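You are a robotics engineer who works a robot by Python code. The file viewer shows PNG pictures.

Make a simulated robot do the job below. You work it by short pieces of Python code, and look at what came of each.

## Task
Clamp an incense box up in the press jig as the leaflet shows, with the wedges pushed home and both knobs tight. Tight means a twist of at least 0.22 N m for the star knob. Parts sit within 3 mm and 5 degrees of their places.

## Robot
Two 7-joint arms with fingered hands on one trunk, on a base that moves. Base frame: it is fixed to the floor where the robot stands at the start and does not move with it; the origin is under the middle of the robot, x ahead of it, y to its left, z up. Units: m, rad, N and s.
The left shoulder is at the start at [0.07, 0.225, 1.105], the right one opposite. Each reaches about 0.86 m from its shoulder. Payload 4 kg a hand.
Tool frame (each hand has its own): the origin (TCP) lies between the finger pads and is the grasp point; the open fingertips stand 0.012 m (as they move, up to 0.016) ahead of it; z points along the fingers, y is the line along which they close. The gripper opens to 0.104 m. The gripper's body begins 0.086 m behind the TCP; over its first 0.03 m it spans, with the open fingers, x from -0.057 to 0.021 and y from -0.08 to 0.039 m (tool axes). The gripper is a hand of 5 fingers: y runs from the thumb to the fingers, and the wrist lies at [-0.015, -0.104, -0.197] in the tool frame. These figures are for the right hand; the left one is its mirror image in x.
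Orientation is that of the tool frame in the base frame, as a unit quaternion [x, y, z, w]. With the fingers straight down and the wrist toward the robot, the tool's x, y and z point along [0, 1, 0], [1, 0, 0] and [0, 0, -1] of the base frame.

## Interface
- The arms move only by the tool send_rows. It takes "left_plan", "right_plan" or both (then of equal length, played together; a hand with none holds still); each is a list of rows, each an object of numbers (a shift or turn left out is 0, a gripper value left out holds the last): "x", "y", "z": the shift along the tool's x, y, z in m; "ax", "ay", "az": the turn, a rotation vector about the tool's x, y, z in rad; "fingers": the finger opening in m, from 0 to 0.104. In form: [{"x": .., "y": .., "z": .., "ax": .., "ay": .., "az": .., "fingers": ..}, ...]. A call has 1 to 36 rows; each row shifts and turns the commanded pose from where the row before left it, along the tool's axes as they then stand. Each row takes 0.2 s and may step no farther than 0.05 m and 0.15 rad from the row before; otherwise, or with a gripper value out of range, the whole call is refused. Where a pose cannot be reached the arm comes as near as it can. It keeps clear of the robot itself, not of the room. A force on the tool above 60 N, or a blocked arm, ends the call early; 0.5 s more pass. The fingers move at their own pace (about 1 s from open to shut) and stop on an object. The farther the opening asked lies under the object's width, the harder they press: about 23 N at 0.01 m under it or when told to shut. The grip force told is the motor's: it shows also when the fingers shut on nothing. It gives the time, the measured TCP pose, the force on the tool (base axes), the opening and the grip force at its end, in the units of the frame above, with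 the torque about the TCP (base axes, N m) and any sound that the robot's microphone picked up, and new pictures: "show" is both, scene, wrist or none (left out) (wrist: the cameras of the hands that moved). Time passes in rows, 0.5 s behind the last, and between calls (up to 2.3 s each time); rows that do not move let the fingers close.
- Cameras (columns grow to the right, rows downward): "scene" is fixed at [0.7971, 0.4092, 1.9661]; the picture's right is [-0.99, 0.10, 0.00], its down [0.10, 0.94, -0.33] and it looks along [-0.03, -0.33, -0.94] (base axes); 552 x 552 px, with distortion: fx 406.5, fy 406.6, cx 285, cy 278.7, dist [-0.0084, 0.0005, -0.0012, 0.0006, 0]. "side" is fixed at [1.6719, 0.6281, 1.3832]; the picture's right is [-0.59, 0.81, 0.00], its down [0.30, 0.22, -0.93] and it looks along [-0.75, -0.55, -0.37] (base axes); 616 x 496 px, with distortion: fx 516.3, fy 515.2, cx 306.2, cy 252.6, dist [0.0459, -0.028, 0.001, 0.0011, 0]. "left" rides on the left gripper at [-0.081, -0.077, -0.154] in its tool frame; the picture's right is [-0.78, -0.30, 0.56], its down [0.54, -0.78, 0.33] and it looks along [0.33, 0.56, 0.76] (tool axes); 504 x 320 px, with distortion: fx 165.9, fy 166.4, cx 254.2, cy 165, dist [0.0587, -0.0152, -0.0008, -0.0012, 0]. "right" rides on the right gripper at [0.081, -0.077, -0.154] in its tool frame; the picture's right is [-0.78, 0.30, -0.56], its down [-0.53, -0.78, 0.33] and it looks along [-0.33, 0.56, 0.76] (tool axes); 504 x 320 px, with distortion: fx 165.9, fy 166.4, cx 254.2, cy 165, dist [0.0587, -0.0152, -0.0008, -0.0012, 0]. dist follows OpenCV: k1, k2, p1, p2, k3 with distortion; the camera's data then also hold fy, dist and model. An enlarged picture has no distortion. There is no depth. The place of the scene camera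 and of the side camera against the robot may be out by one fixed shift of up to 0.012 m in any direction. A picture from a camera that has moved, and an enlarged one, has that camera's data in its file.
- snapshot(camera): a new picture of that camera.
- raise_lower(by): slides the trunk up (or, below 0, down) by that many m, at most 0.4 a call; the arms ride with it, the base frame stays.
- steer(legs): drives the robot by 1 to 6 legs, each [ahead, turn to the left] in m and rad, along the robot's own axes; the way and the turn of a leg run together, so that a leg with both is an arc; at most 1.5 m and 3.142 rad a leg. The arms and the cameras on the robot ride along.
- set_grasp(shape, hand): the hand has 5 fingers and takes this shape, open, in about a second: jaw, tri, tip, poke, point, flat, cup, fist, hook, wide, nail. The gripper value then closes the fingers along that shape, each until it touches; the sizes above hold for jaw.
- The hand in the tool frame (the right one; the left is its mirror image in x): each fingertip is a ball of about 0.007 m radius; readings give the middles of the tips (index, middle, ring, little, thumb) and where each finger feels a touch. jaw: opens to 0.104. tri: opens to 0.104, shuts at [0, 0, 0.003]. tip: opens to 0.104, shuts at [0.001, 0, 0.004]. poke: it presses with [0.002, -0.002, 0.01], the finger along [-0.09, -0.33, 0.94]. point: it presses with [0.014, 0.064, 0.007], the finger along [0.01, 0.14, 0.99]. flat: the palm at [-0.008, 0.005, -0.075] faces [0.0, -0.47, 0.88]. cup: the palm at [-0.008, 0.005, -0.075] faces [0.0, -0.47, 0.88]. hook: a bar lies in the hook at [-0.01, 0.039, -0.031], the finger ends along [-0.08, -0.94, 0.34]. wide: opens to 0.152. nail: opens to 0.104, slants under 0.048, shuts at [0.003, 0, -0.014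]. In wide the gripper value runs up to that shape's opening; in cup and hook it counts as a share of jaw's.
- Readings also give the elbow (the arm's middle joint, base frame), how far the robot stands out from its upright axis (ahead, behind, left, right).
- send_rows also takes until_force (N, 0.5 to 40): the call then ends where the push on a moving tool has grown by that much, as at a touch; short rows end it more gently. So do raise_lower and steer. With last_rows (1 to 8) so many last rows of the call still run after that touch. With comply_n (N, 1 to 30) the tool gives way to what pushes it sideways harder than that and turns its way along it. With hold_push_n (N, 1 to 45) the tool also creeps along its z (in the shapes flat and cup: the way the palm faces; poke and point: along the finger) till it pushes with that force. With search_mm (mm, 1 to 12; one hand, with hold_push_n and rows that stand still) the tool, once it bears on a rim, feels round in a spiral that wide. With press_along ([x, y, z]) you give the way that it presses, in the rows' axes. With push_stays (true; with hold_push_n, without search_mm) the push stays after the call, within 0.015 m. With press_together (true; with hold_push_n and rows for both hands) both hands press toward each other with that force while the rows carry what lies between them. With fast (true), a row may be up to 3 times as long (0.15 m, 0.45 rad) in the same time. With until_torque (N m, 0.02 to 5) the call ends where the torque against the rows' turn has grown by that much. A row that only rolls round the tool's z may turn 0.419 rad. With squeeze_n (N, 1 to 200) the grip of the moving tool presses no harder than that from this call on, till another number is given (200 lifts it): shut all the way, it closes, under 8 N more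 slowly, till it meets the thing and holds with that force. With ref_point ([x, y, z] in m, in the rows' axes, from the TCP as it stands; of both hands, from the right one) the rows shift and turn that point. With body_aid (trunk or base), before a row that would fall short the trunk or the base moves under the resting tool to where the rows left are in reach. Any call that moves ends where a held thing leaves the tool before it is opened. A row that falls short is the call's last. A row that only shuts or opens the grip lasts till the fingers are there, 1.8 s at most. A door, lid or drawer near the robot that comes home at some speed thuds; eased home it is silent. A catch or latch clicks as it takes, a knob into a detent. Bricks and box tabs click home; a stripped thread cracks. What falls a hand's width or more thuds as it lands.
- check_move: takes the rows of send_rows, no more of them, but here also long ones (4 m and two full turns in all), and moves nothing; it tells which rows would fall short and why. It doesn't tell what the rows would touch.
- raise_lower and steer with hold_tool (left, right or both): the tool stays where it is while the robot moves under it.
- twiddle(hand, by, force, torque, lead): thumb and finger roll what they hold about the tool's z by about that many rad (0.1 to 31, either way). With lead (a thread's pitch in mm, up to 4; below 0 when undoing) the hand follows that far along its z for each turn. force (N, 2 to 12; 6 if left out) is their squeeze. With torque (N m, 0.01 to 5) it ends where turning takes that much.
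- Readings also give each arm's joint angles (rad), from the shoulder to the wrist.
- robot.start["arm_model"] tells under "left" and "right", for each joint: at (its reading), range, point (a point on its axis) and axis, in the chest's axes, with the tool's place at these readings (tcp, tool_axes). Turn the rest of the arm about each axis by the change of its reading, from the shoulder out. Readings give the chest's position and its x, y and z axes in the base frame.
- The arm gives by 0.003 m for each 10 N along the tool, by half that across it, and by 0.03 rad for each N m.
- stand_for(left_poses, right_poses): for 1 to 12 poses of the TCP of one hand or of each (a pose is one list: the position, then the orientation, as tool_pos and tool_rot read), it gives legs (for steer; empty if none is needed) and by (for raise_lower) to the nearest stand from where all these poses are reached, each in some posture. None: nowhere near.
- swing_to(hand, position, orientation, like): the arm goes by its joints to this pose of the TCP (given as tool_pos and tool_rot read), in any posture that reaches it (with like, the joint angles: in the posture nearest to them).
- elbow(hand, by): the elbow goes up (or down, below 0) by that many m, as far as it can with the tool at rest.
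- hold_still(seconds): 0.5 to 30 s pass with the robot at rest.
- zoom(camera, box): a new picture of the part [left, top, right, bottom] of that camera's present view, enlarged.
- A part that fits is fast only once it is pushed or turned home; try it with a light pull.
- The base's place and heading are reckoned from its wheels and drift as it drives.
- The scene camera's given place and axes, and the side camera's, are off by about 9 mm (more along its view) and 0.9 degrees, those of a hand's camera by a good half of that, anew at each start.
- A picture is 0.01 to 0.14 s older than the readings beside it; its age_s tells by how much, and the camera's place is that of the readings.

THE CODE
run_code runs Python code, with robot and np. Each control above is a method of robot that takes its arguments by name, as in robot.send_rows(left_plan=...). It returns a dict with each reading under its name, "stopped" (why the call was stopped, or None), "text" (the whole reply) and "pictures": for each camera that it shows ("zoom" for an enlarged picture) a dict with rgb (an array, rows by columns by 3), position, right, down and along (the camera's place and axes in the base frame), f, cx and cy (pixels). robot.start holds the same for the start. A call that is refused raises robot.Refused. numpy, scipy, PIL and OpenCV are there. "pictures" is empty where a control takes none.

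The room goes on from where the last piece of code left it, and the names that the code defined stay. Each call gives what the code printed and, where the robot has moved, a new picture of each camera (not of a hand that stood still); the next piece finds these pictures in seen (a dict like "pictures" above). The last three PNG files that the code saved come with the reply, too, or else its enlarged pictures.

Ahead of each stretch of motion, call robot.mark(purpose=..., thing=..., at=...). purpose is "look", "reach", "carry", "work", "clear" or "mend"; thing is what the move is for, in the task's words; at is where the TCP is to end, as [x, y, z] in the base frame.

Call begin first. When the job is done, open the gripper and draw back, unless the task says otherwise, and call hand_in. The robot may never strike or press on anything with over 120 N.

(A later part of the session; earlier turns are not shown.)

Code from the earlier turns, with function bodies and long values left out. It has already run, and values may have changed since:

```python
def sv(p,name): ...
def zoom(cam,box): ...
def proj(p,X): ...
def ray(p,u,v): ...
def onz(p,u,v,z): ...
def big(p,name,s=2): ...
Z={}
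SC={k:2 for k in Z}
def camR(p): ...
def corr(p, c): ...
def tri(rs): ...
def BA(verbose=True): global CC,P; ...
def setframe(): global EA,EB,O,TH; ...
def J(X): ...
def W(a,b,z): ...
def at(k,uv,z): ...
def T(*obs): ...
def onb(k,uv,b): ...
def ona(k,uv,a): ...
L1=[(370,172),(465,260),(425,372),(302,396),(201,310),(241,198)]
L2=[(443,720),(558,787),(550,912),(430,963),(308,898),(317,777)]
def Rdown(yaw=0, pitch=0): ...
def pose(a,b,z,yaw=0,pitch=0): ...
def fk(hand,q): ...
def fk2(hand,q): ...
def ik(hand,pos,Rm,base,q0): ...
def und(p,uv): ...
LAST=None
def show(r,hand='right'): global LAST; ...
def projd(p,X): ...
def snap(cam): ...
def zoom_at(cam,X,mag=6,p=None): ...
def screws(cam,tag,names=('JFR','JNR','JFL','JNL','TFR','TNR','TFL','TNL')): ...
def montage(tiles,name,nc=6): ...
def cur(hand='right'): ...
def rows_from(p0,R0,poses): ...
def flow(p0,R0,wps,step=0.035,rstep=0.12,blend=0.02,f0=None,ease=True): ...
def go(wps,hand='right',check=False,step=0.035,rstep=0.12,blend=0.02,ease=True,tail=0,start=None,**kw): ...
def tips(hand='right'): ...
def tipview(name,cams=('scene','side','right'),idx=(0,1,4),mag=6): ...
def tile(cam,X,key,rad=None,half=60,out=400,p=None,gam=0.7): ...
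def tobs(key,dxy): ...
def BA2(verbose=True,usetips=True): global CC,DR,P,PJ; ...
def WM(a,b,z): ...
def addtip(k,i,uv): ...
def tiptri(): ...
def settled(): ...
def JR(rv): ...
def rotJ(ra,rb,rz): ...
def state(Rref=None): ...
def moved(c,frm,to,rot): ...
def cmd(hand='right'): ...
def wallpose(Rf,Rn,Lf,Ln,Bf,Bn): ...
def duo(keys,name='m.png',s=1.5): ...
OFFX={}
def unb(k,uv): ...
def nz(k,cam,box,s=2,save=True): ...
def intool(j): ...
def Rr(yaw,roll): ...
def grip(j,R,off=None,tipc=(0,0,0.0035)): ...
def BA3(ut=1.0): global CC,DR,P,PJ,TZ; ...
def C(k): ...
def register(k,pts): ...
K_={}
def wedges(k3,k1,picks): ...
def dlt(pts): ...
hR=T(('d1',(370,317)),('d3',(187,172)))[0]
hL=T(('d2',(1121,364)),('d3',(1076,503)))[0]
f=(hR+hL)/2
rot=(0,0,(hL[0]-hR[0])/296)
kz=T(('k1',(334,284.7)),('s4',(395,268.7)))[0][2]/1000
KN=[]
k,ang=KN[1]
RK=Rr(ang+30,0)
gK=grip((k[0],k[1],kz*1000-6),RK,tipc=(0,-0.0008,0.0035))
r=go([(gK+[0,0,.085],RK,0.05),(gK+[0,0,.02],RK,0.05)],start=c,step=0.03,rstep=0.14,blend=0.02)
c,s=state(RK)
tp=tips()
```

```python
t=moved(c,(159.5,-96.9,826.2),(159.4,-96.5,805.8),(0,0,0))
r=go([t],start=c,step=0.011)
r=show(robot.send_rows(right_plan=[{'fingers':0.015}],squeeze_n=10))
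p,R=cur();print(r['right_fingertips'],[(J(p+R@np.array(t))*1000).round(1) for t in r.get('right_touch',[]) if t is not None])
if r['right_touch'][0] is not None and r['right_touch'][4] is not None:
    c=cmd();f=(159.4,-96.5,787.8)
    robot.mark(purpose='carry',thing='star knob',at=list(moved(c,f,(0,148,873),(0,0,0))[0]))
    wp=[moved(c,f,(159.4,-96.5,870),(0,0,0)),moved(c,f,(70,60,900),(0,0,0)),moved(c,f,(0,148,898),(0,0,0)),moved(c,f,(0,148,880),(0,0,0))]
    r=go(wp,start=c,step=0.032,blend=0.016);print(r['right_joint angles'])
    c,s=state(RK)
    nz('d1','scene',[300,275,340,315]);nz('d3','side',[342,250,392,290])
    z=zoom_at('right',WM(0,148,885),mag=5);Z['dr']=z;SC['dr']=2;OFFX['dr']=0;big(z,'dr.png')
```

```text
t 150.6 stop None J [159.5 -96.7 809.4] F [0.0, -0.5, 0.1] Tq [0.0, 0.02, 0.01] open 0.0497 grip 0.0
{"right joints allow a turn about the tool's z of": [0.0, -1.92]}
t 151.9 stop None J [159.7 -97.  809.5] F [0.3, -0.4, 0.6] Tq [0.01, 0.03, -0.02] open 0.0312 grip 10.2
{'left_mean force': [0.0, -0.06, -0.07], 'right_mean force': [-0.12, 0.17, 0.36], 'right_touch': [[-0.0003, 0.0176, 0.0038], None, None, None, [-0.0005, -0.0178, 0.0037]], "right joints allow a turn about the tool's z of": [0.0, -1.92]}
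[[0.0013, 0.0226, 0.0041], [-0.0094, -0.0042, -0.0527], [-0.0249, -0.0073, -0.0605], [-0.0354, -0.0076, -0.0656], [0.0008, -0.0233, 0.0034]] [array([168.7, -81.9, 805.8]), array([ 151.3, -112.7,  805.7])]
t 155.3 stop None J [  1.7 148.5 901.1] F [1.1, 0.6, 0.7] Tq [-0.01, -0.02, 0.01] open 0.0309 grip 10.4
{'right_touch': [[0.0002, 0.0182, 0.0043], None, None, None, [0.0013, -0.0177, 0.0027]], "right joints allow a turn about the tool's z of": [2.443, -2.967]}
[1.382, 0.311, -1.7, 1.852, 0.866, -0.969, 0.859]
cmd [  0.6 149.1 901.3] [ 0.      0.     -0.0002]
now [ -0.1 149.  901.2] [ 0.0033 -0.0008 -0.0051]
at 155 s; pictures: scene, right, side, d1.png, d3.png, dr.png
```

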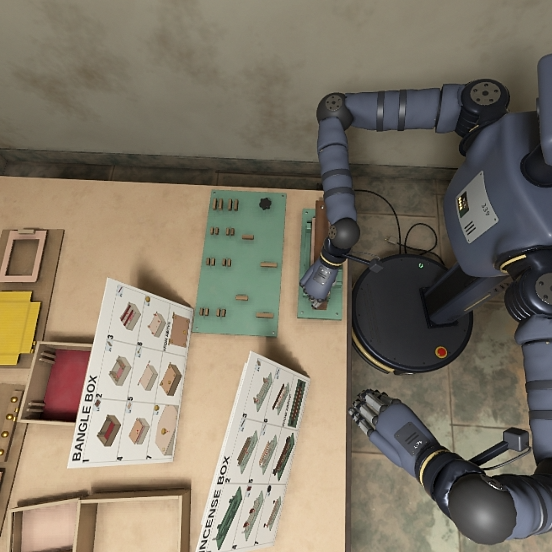

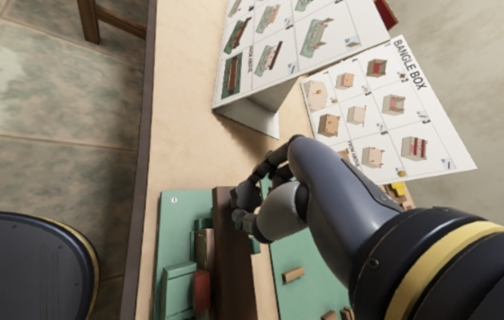

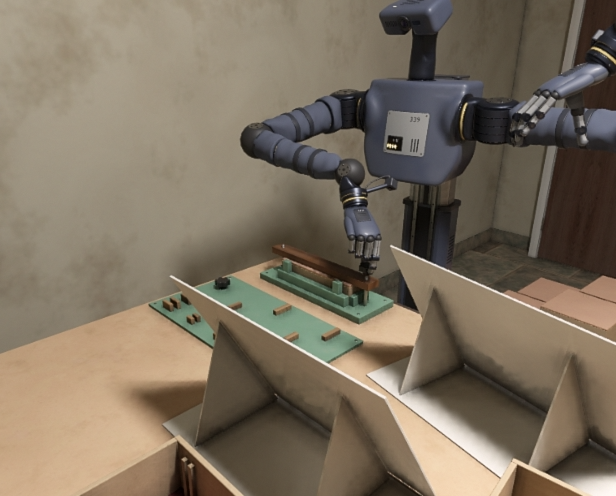

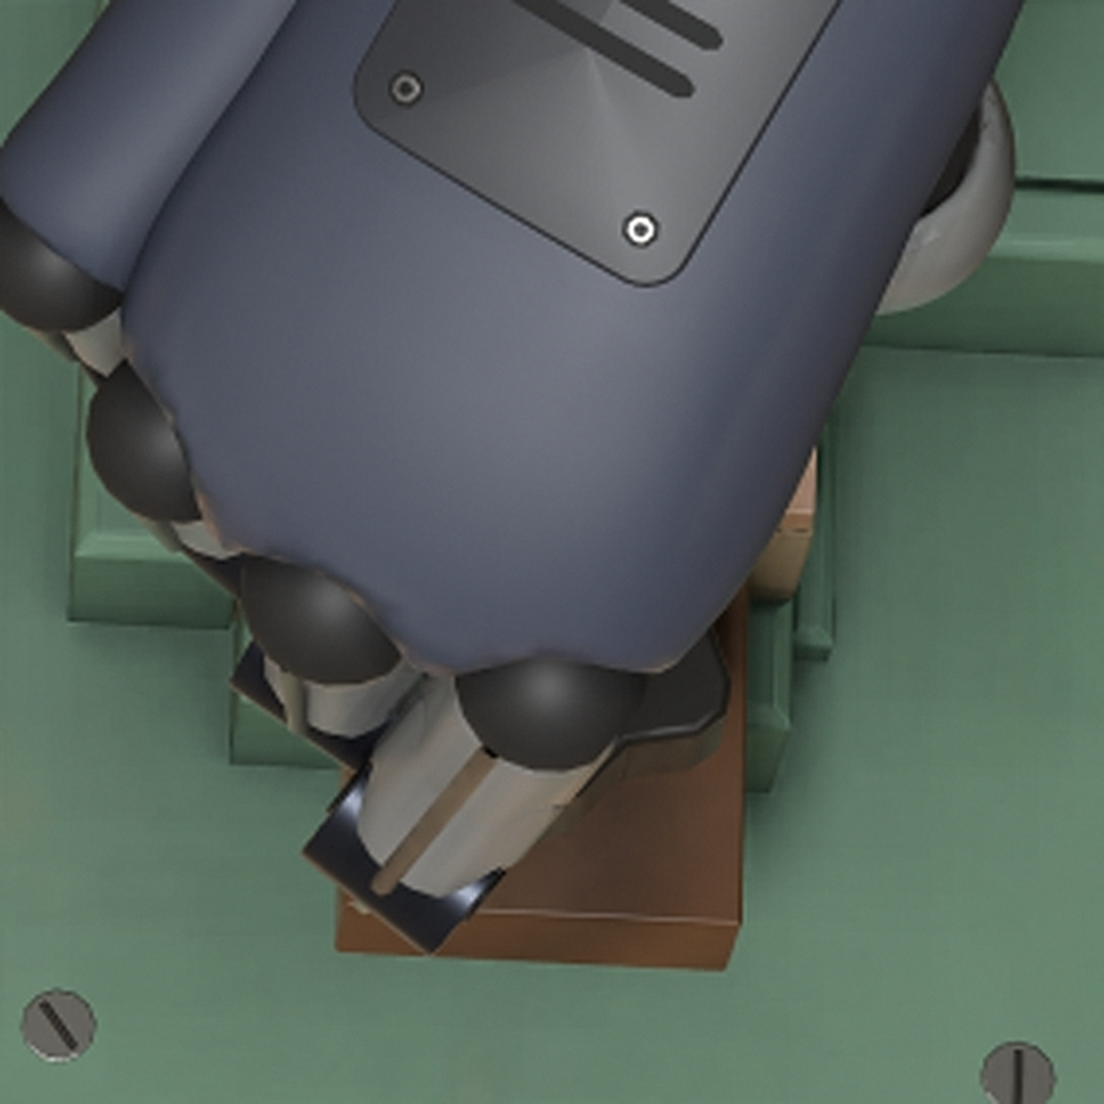

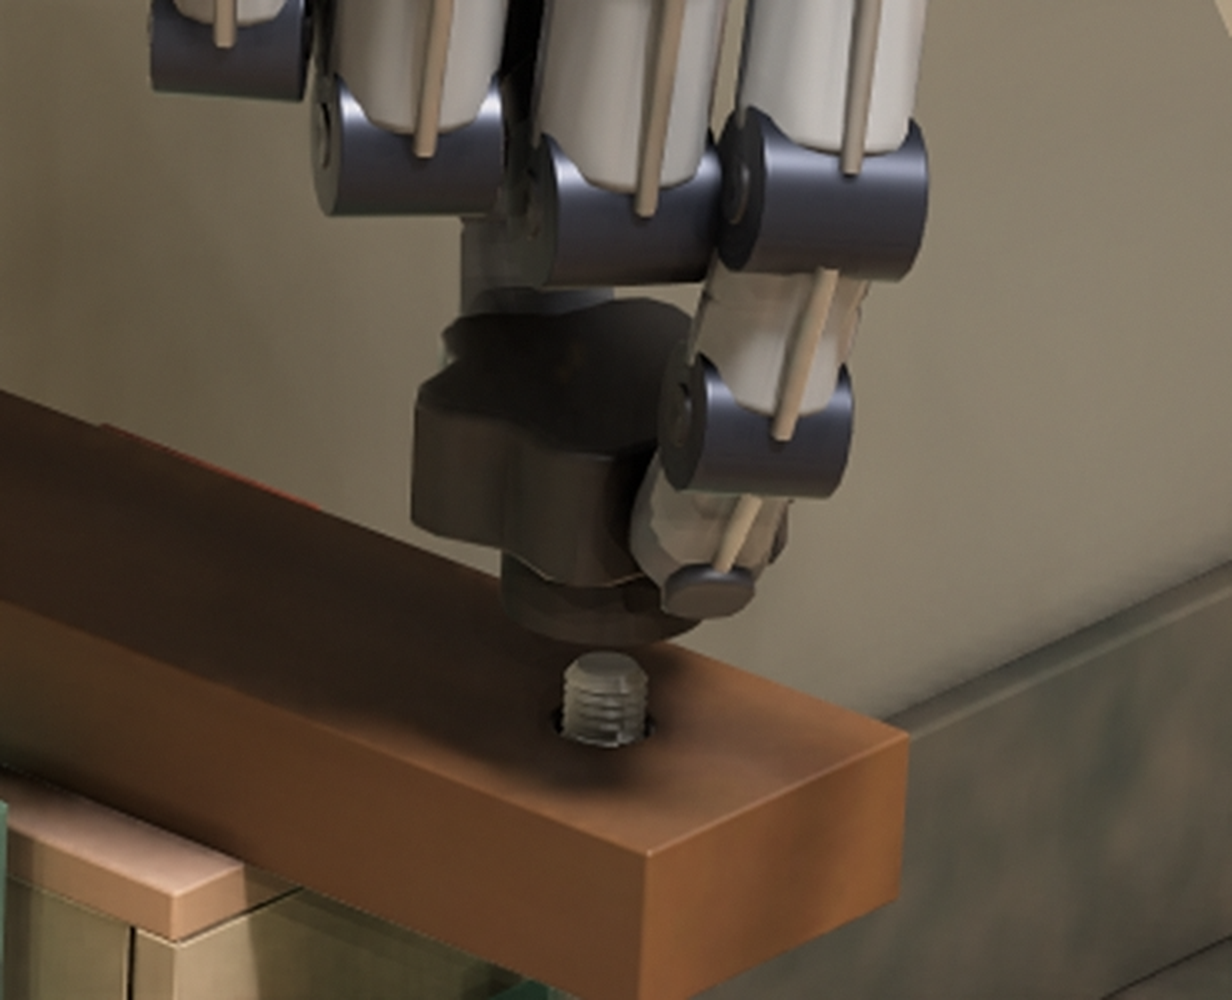

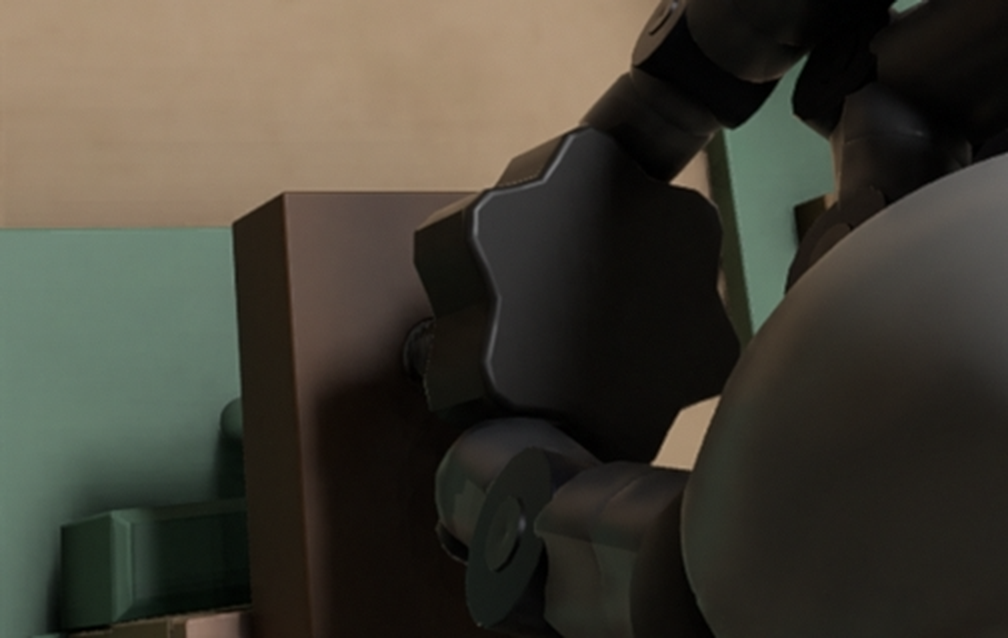

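```python
import inspect
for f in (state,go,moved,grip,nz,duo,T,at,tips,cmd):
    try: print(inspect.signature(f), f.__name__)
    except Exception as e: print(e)
print(LAST['text'])
nz('e3','side',[342,250,392,290])
nz('e1','scene',[295,275,341,321])
nz('er','right',[200,110,320,220])
```

```text
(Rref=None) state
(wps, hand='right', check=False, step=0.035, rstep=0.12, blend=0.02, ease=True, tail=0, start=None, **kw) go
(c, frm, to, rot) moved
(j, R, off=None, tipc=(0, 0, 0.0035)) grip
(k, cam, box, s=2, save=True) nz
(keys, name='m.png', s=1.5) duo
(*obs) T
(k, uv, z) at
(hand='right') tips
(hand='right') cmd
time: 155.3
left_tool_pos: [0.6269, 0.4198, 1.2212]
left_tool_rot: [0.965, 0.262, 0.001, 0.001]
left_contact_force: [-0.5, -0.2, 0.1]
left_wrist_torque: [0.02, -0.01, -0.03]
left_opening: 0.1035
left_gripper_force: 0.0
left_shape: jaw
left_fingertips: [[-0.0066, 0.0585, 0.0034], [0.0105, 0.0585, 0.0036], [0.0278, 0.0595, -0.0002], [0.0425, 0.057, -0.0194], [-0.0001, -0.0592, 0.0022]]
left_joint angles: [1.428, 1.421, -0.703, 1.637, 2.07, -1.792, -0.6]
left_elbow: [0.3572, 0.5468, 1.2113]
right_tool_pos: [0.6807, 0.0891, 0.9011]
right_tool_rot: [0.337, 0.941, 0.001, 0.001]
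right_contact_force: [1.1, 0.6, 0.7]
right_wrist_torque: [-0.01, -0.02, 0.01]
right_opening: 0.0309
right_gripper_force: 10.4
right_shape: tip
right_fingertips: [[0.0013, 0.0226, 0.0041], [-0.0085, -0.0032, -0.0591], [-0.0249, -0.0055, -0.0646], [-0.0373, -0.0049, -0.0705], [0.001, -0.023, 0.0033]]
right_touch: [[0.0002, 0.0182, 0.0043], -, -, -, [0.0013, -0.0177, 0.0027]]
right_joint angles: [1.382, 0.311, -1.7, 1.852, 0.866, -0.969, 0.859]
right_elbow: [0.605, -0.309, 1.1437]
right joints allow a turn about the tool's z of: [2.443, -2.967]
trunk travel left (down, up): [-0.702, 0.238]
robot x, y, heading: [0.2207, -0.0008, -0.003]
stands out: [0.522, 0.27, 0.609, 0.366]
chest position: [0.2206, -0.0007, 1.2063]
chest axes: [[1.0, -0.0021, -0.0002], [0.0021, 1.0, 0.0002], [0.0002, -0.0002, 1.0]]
at 155 s; pictures: e3.png, e1.png, er.png
```

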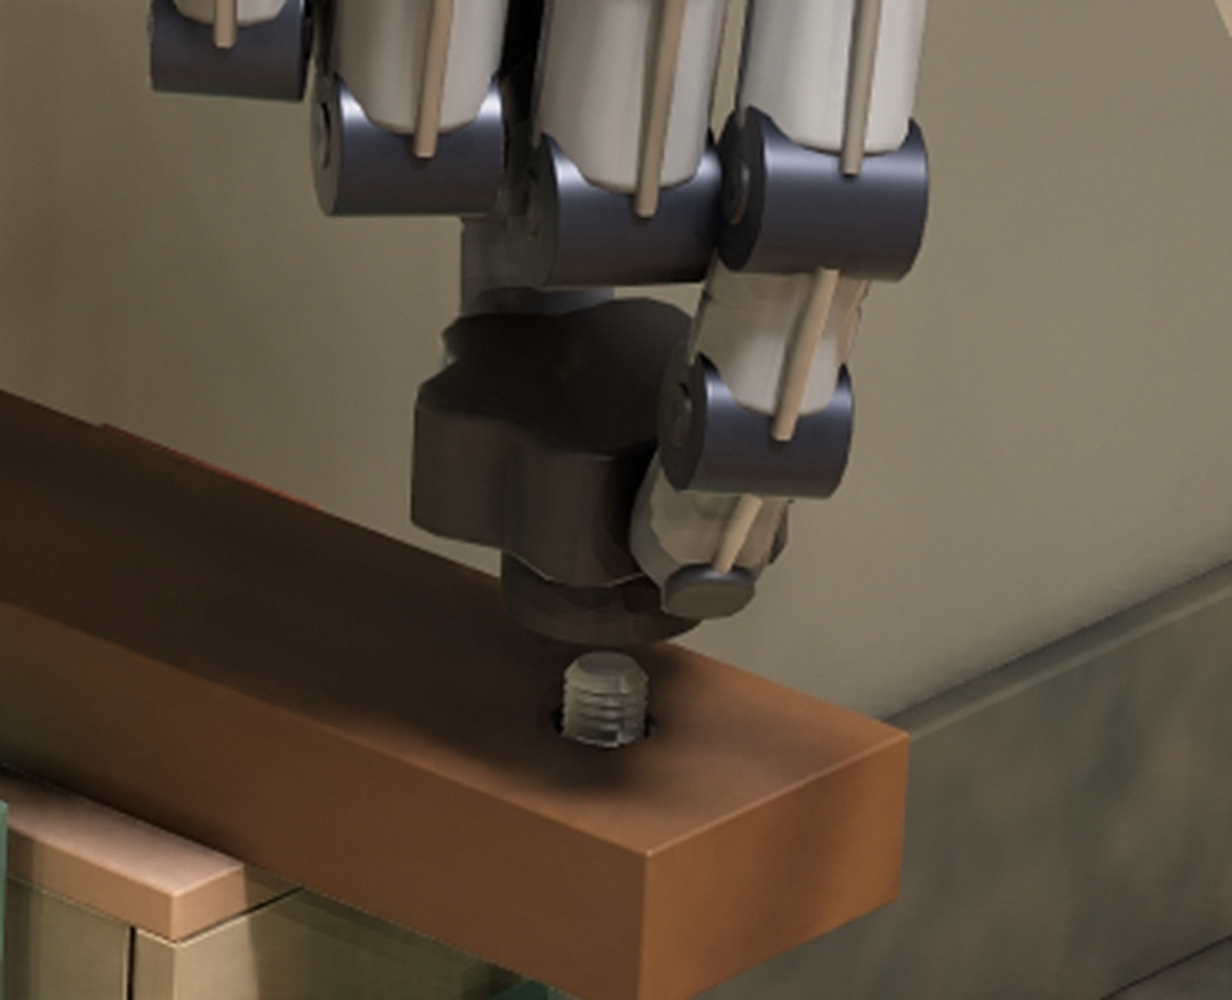

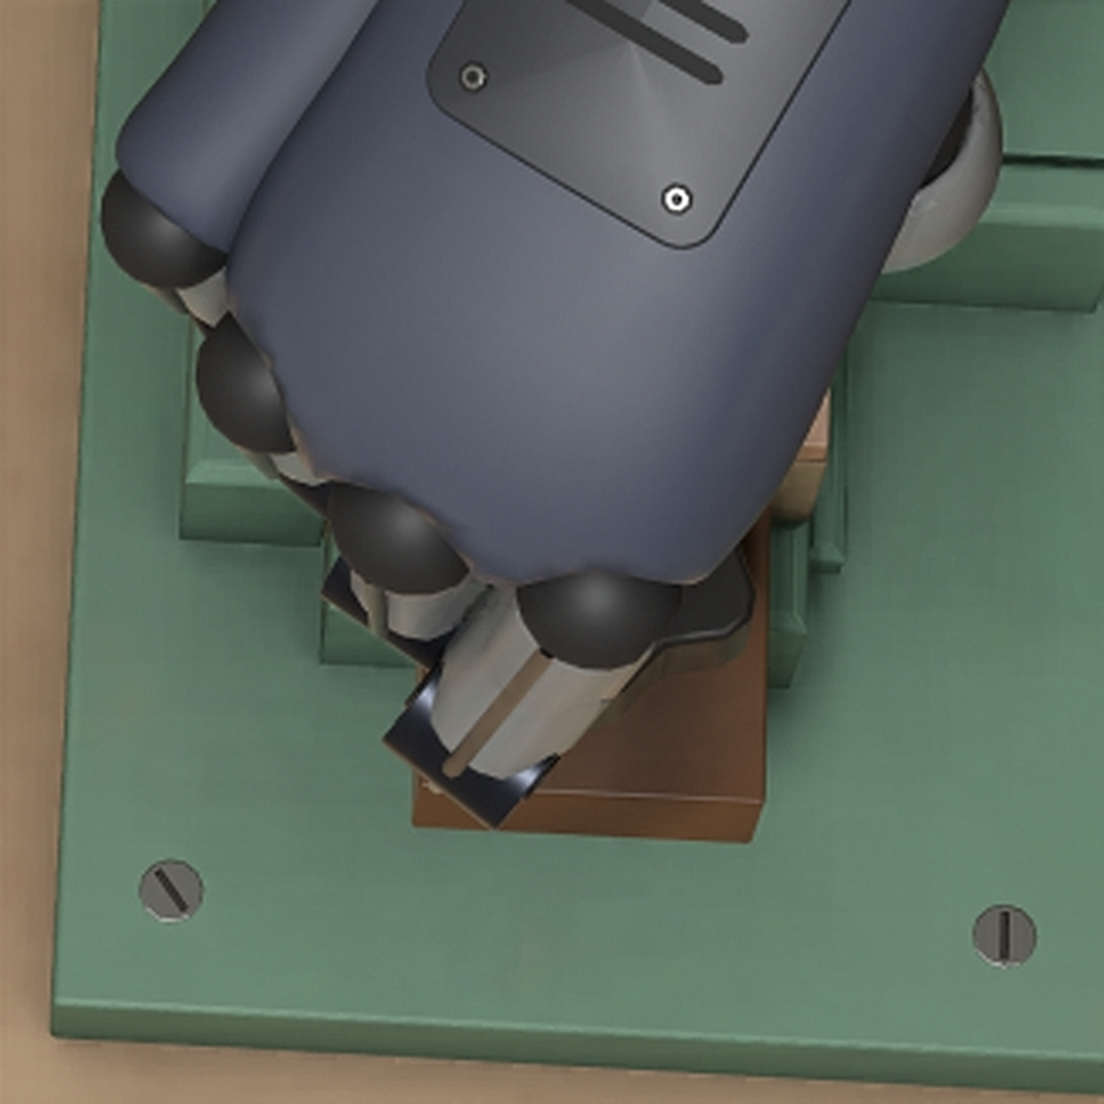

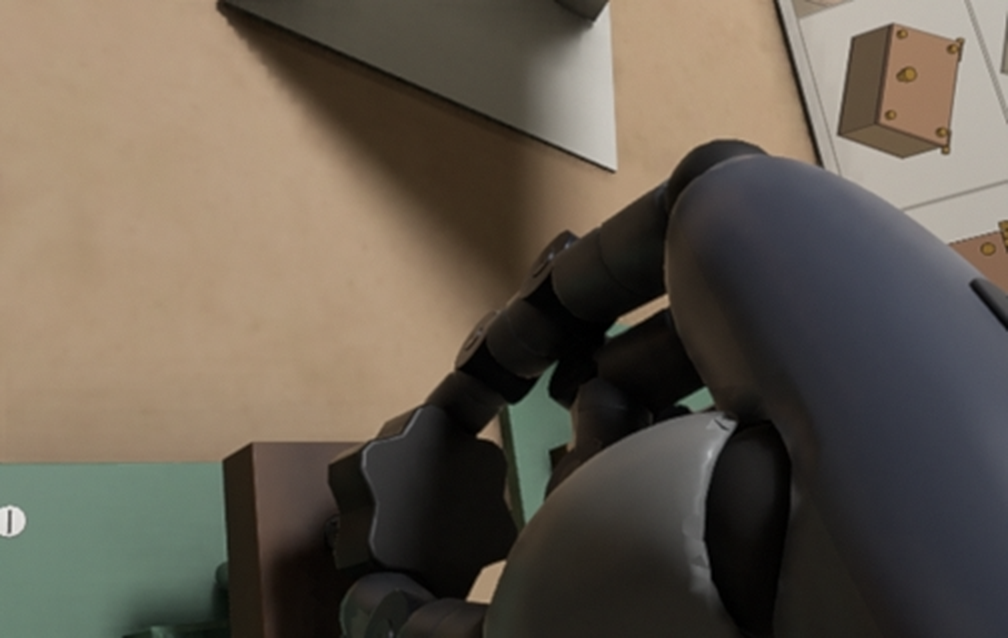

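```python
print(K_)
print('stud top', at('e3',(605,660),0.8735))
# hub bottom nearest point (lowest v)
for z in (0.878,0.879,0.880,0.881,0.882):
    print(z, at('e3',(605,645),z), at('e3',(501,602),z))
# scene lobe tip at top z
for z in (0.9025,0.9035,0.9045): print(z, at('e1',(752,606),z), at('e1',(735,631),z))
print('bar corner', at('e1',(766,799),0.8667), at('e3',(649,854),0.8667), at('e3',(907,733),0.8667))
```

```text
{'stopNL': array([-29.3, 134.8, 821.1]), 'stopFL': array([ 28.9, 135.1, 821.6]), 'stopNLb': array([-29.3, 134.8, 797.5]), 'stopFLb': array([ 28.4, 134.8, 797.9]), 'fenceFL': array([ 46.7, 120. , 821.4]), 'fenceFLb': array([ 46.7, 119.9, 798. ]), 'stud': array([ -0.4, 147.9, 873.6])}
stud top [ -1.1311 147.1676 873.5   ]
0.878 [  4.082 151.196 878.   ] [  3.4981 137.7878 878.    ]
0.879 [  5.8485 152.5937 879.    ] [  5.2658 139.2124 879.    ]
0.88 [  7.6151 153.9914 880.    ] [  7.0335 140.637  880.    ]
0.881 [  9.3816 155.3891 881.    ] [  8.8013 142.0616 881.    ]
0.882 [ 11.1482 156.7868 882.    ] [ 10.569  143.4862 882.    ]
0.9025 [-16.1565 155.9151 902.5   ] [-14.3183 158.9512 902.5   ]
0.9035 [-16.0778 156.2143 903.5   ] [-14.2413 159.2476 903.5   ]
0.9045 [-15.9991 156.5135 904.5   ] [-14.1644 159.5439 904.5   ]
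bar corner [-21.1527 168.3676 866.7   ] [ 18.4657 169.133  866.7   ] [-20.9162 168.7577 866.7   ]
at 155 s; pictures: none, as the robot has not moved
```

```python
c=cmd()
print(J(c[0]))
tgt=WM(0.1,148.7,892.3)
robot.mark(purpose='carry',thing='star knob',at=[float(x) for x in tgt])
r=go([(WM(0.1,148.7,897.5),RK),(tgt,RK)],start=c,step=0.002,blend=0.001,ease=False,until_force=3)
print(LAST['text'])
c,s=state(RK)
nz('e3','side',[342,250,392,290])
nz('er','right',[215,160,285,215])
```

```text
[0.0006 0.1491 0.9013]
t 156.6 stop None J [ -1.  148.4 892.8] F [-1.0, 0.1, 0.6] Tq [-0.02, 0.0, -0.01] open 0.0305 grip 10.0
{'right_touch': [[0.0012, 0.0187, 0.0038], None, None, None, [0.0007, -0.0179, 0.0032]], "right joints allow a turn about the tool's z of": [2.443, -2.793]}
time: 156.6
left_tool_pos: [0.6266, 0.4202, 1.221]
left_tool_rot: [0.965, 0.262, 0.001, 0.001]
left_contact_force: [-0.7, 0.3, -0.3]
left_wrist_torque: [-0.02, -0.01, 0.0]
left_opening: 0.1035
left_gripper_force: 0.1
left_shape: jaw
left_fingertips: [[-0.0066, 0.0585, 0.0034], [0.0105, 0.0585, 0.0036], [0.0278, 0.0595, -0.0002], [0.0425, 0.057, -0.0194], [-0.0001, -0.0592, 0.0022]]
left_joint angles: [1.428, 1.421, -0.705, 1.637, 2.07, -1.792, -0.6]
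left_elbow: [0.3572, 0.5468, 1.2113]
right_tool_pos: [0.6781, 0.0895, 0.8928]
right_tool_rot: [0.337, 0.941, 0.002, 0.001]
right_contact_force: [-1.0, 0.1, 0.6]
right_wrist_torque: [-0.02, 0.0, -0.01]
right_opening: 0.0305
right_gripper_force: 10.0
right_shape: tip
right_fingertips: [[0.0013, 0.0226, 0.0041], [-0.0085, -0.0032, -0.0591], [-0.0249, -0.0055, -0.0646], [-0.0373, -0.0049, -0.0705], [0.0013, -0.0243, 0.0033]]
right_touch: [[0.0012, 0.0187, 0.0038], -, -, -, [0.0007, -0.0179, 0.0032]]
right_joint angles: [1.363, 0.311, -1.709, 1.848, 0.841, -0.962, 0.864]
right_elbow: [0.6045, -0.3088, 1.1359]
right joints allow a turn about the tool's z of: [2.443, -2.793]
trunk travel left (down, up): [-0.702, 0.238]
robot x, y, heading: [0.2207, -0.0008, -0.003]
stands out: [0.52, 0.27, 0.609, 0.366]
chest position: [0.2203, -0.0003, 1.2063]
chest axes: [[1.0, -0.002, 0.0], [0.002, 1.0, -0.0001], [0.0, 0.0001, 1.0]]
cmd [  0.2 148.2 892.3] [ 0.  0. -0.]
now [ -2.4 148.  893.7] [ 0.0053 -0.0025 -0.0043]
at 157 s; pictures: scene, right, side, e3.png, er.png
```

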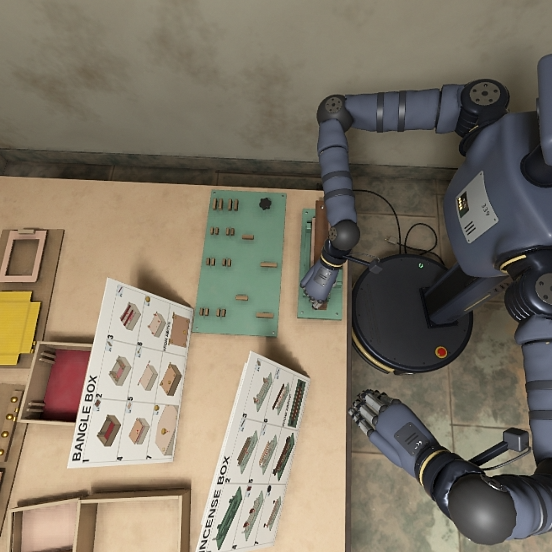

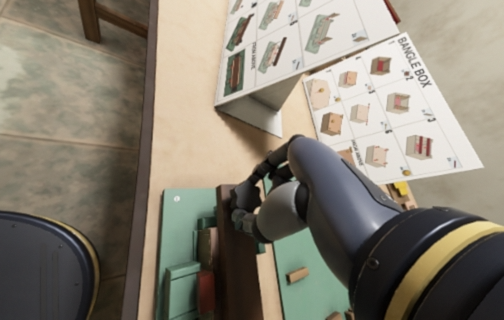

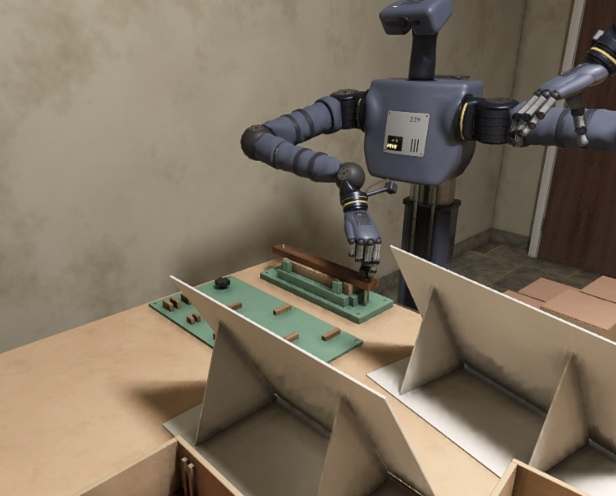

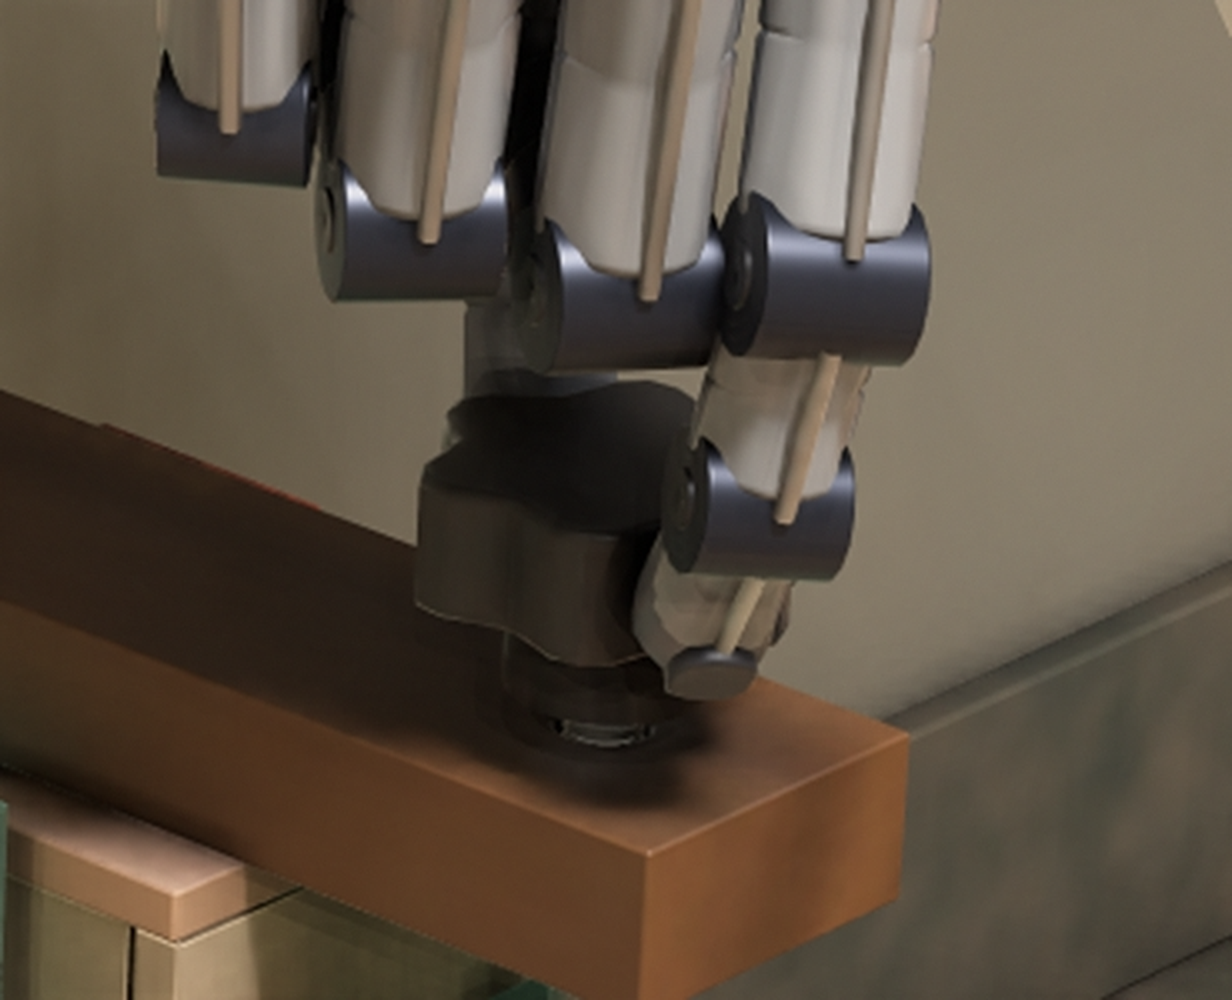

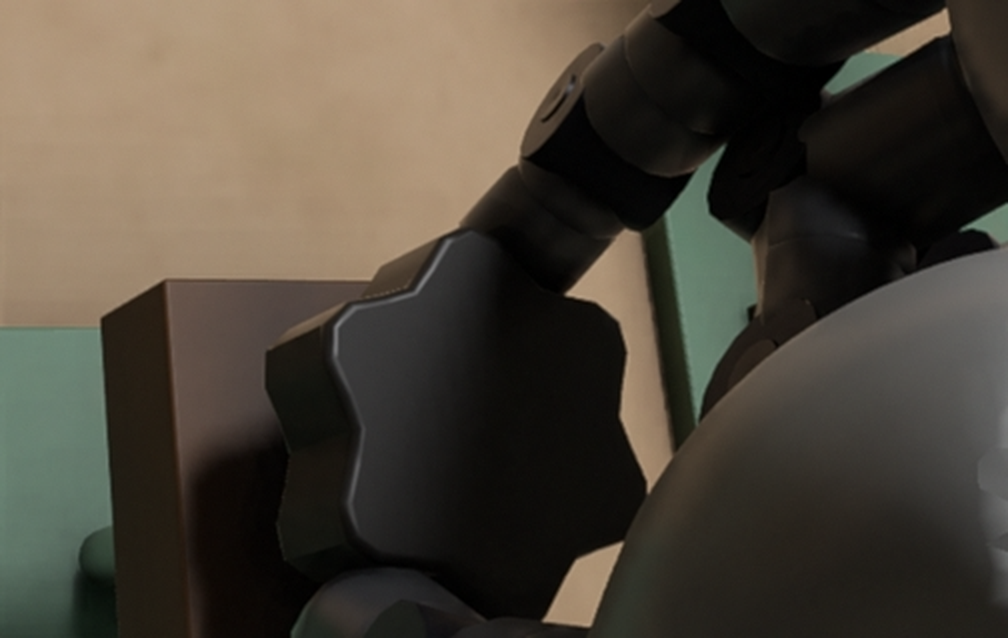

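```python
c=cmd()
rows=[{'z':0.001} for _ in range(3)]
r=robot.send_rows(right_plan=rows,until_force=2.5); show(r)
print(r['stopped'], r['right_fingertips'])
c,s=state(RK)
nz('e3','side',[342,250,392,290])
```

```text
t 157.5 stop stopped in row 2 (right hand): the force on the tool changed by as much as was asked; the commanded pose now lies on the row's line, as far along as the tool got J [ -0.9 148.7 892.9] F [-0.4, -0.3, 0.4] Tq [-0.02, 0.02, -0.01] open 0.0303 grip 10.1
{'right_touch': [[0.0015, 0.017, 0.0042], None, None, None, [0.0, -0.0176, 0.0033]], "right joints allow a turn about the tool's z of": [2.443, -2.793], 'stopped in row 2 (right hand)': "the force on the tool changed by as much as was asked; the commanded pose now lies on the row's line, as far along as the tool got"}
stopped in row 2 (right hand): the force on the tool changed by as much as was asked; the commanded pose now lies on the row's line, as far along as the tool got [[0.0013, 0.0226, 0.0041], [-0.0085, -0.0032, -0.0591], [-0.0249, -0.0055, -0.0646], [-0.0373, -0.0049, -0.0705], [0.0013, -0.0243, 0.0033]]
cmd [  0.2 148.2 892.3] [ 0.0006 -0.0003 -0.    ]
now [ -2.3 148.2 893.8] [ 0.0053 -0.0029 -0.0044]
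at 158 s; pictures: scene, side, e3.png
```

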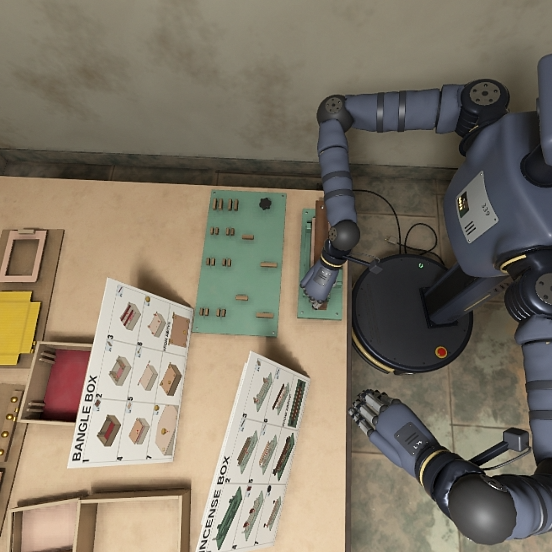

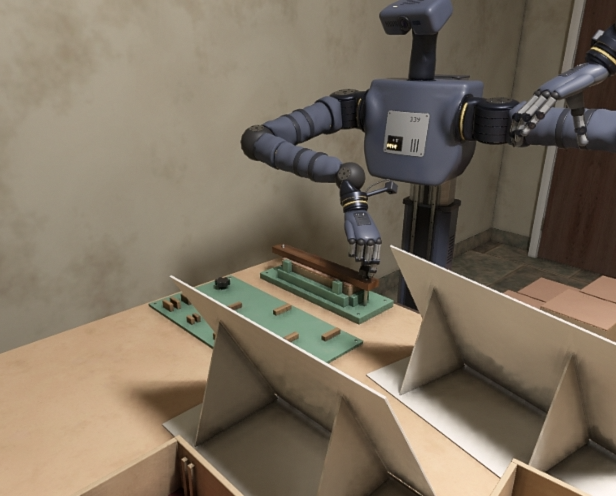

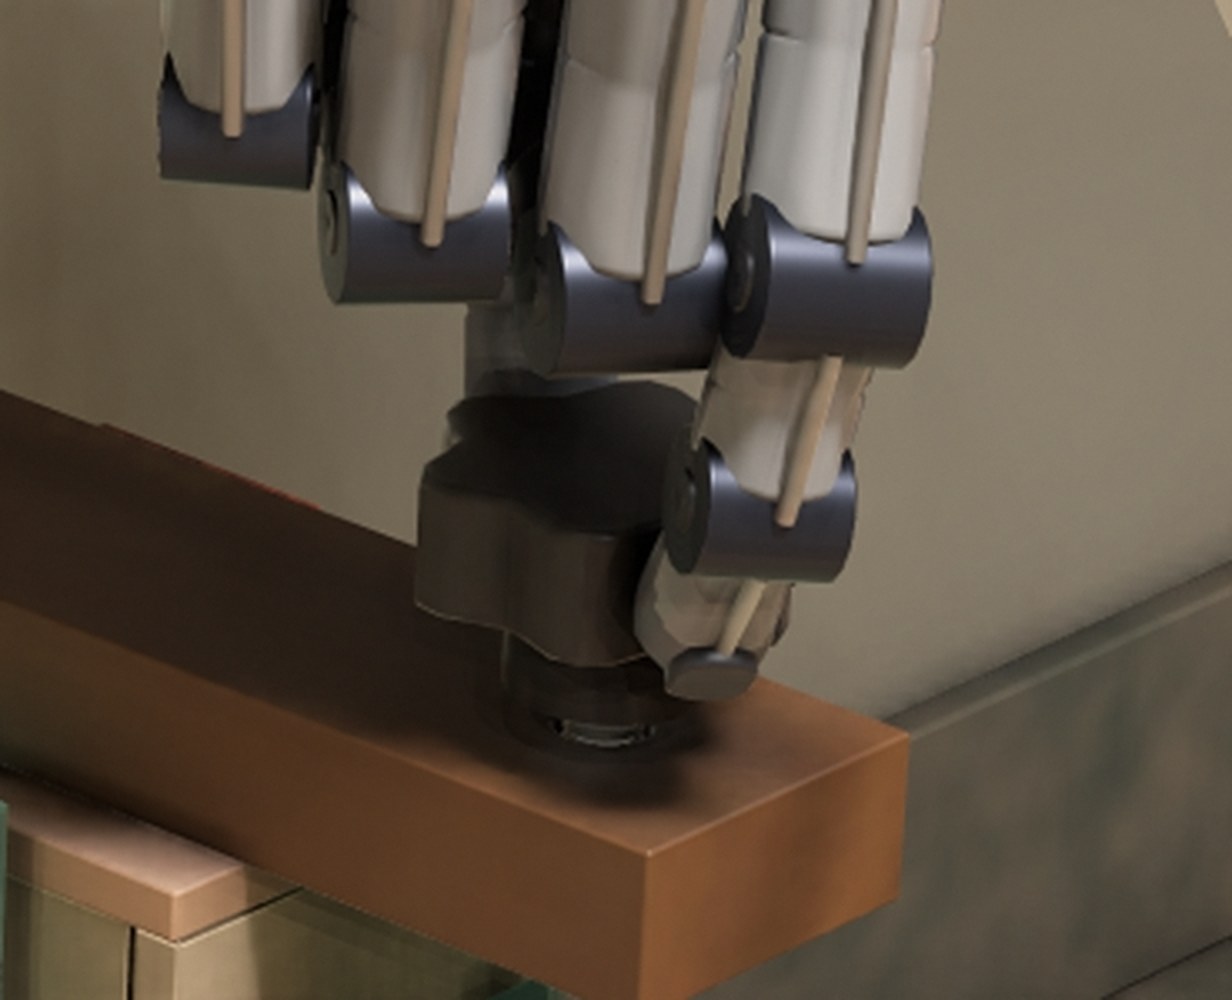

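```python
robot.mark(purpose='work',thing='star knob',at=[float(x) for x in WM(0.2,148.2,890.4)])
r=robot.twiddle(hand='right',by=9.4,force=6,torque=0.08,lead=1.25); show(r)
print(r['text'])
c,s=state(RK)
nz('e3','side',[342,250,392,290])
nz('er','right',[215,160,285,215])
```

```text
t 187.7 stop None J [ -0.9 149.  891.9] F [-0.1, -0.2, 0.3] Tq [0.01, -0.03, 0.0] open 0.0346 grip 0.1
{'fingers rolled': 9.407, 'strokes': 15}
time: 187.7
left_tool_pos: [0.6267, 0.4203, 1.2209]
left_tool_rot: [0.965, 0.262, 0.001, 0.001]
left_contact_force: [0.5, -0.6, 0.6]
left_wrist_torque: [-0.05, 0.0, 0.0]
left_opening: 0.1035
left_gripper_force: 0.1
left_shape: jaw
left_fingertips: [[-0.0066, 0.0585, 0.0034], [0.0105, 0.0585, 0.0036], [0.0278, 0.0595, -0.0002], [0.0425, 0.057, -0.0194], [-0.0001, -0.0592, 0.0022]]
left_joint angles: [1.428, 1.421, -0.705, 1.637, 2.07, -1.792, -0.6]
left_elbow: [0.3572, 0.5468, 1.2113]
right_tool_pos: [0.6783, 0.09, 0.8919]
right_tool_rot: [0.337, 0.941, 0.001, 0.002]
right_contact_force: [-0.1, -0.2, 0.3]
right_wrist_torque: [0.01, -0.03, 0.0]
right_opening: 0.0346
right_gripper_force: 0.1
right_shape: tip
right_fingertips: [[0.0076, 0.0241, 0.0032], [-0.0091, -0.0039, -0.0504], [-0.025, -0.0056, -0.0597], [-0.0363, -0.007, -0.0655], [-0.0066, -0.0275, 0.0041]]
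right_joint angles: [1.36, 0.307, -1.709, 1.843, 0.838, -0.96, 0.864]
right_elbow: [0.6034, -0.3075, 1.1365]
trunk travel left (down, up): [-0.701, 0.239]
robot x, y, heading: [0.2207, -0.0008, -0.003]
stands out: [0.521, 0.27, 0.61, 0.365]
chest position: [0.2204, -0.0002, 1.2062]
chest axes: [[1.0, -0.002, -0.0001], [0.002, 1.0, -0.0002], [0.0001, 0.0002, 1.0]]
fingers rolled: 9.407
strokes: 15
cmd [  0.2 148.6 889.5] [ 0.0006 -0.0003  0.0001]
now [ -1.4 148.  891.8] [ 0.0036 -0.0039 -0.0053]
at 188 s; pictures: scene, right, side, e3.png, er.png
```

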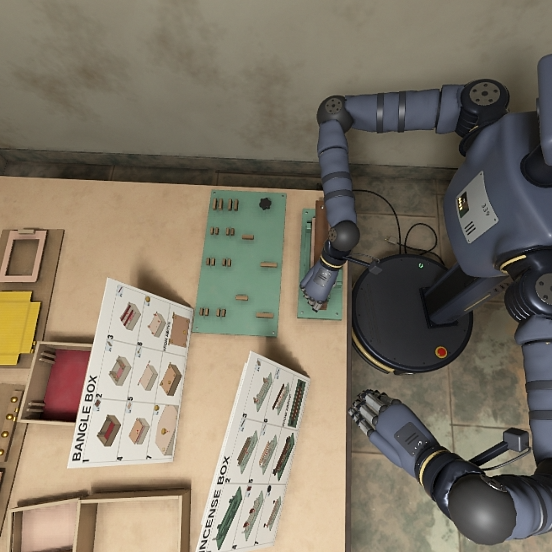

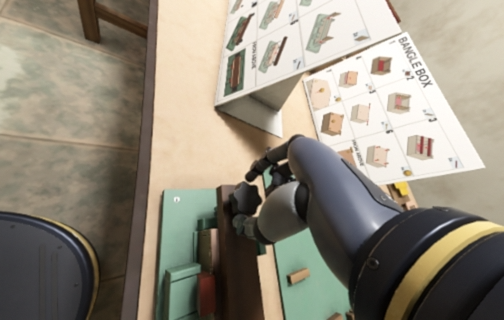

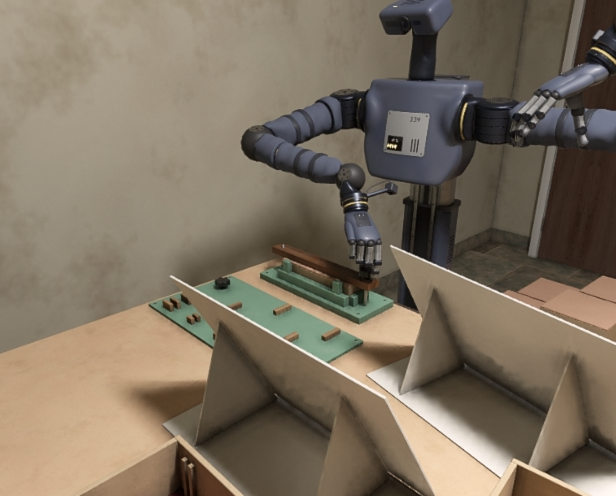

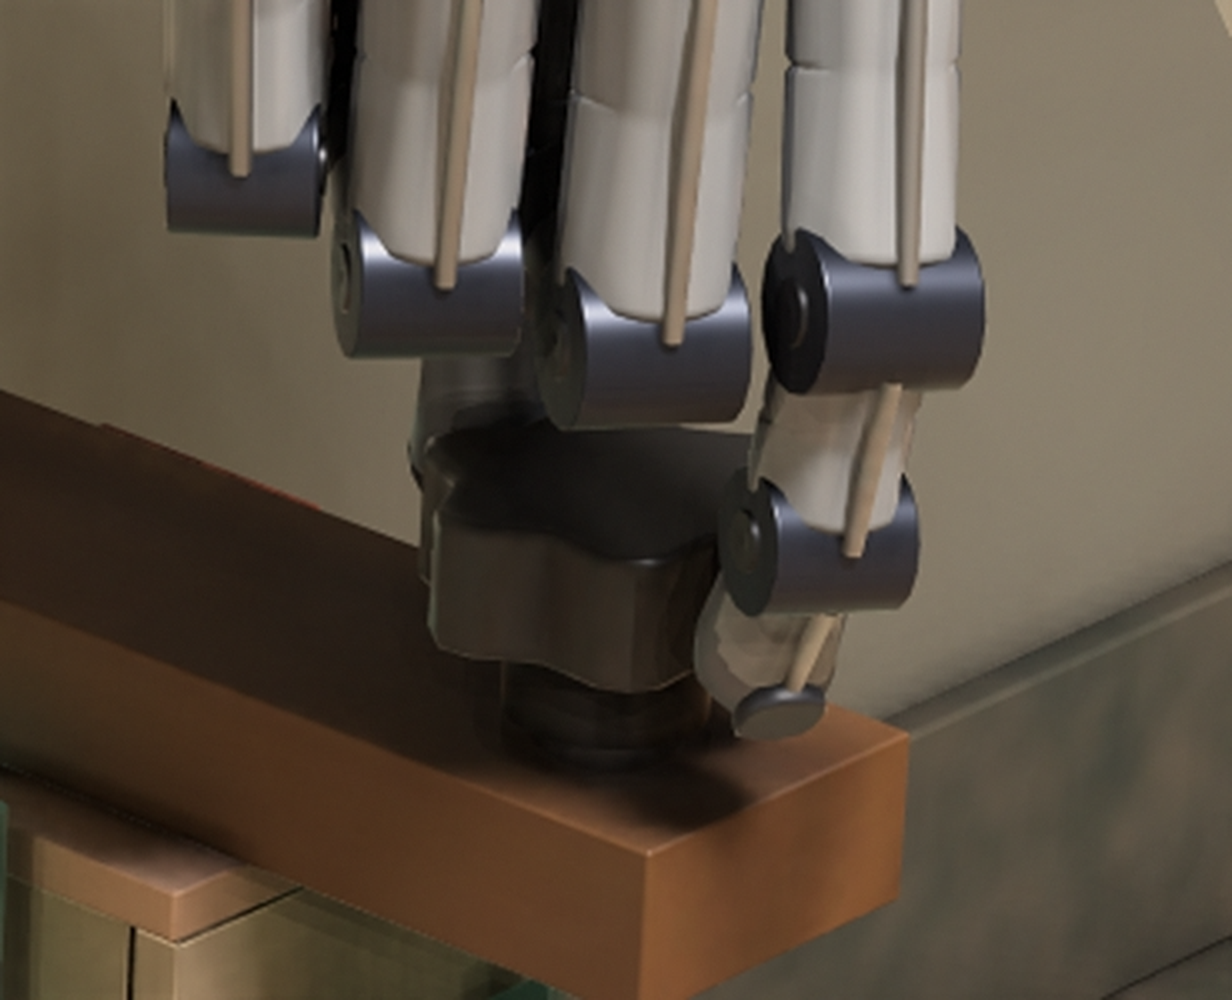

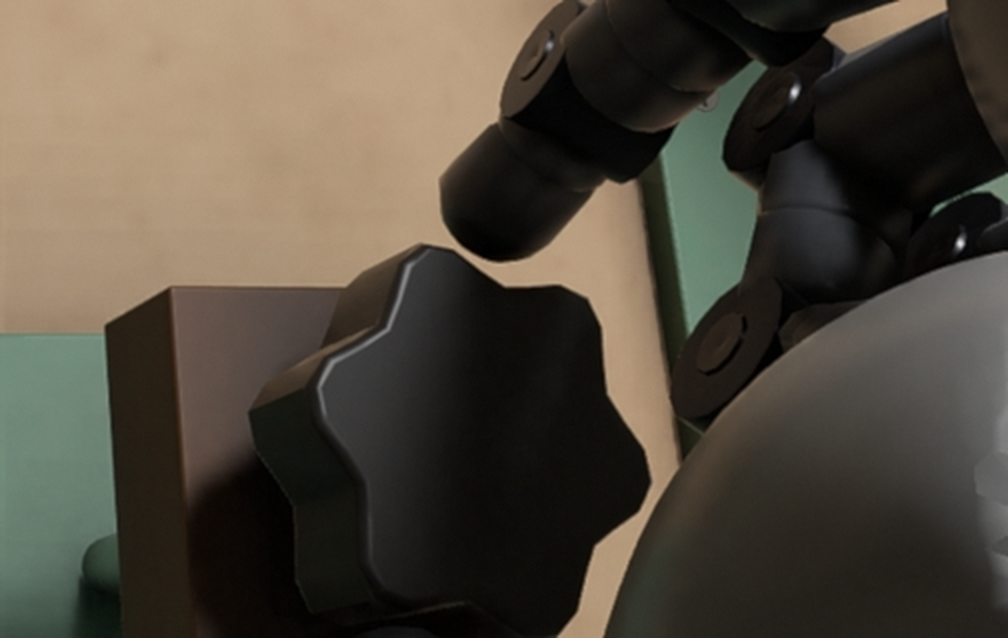

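```python
from PIL import Image, ImageDraw
def bright(k,g=0.5,name='b.png',crop=None,s=2):
    a=Z[k]['rgb'].astype(float)/255
    im=Image.fromarray((np.clip(a**g*1.15,0,1)*255).astype(np.uint8))
    im=im.resize((im.width*s,im.height*s),Image.LANCZOS)
    return im
print(Z['e3'].keys(), Z['e3']['rgb'].shape)
nz('e4','side',[356,263,378,283],save=False)
im=bright('e4'); im.save('e4b.png'); print(im.size)
```

```text
dict_keys(['position', 'right', 'down', 'along', 'f', 'cx', 'cy', 'age_s', 'rgb']) (500, 616, 3)
(1232, 1000)
at 188 s; pictures: e4b.png
```

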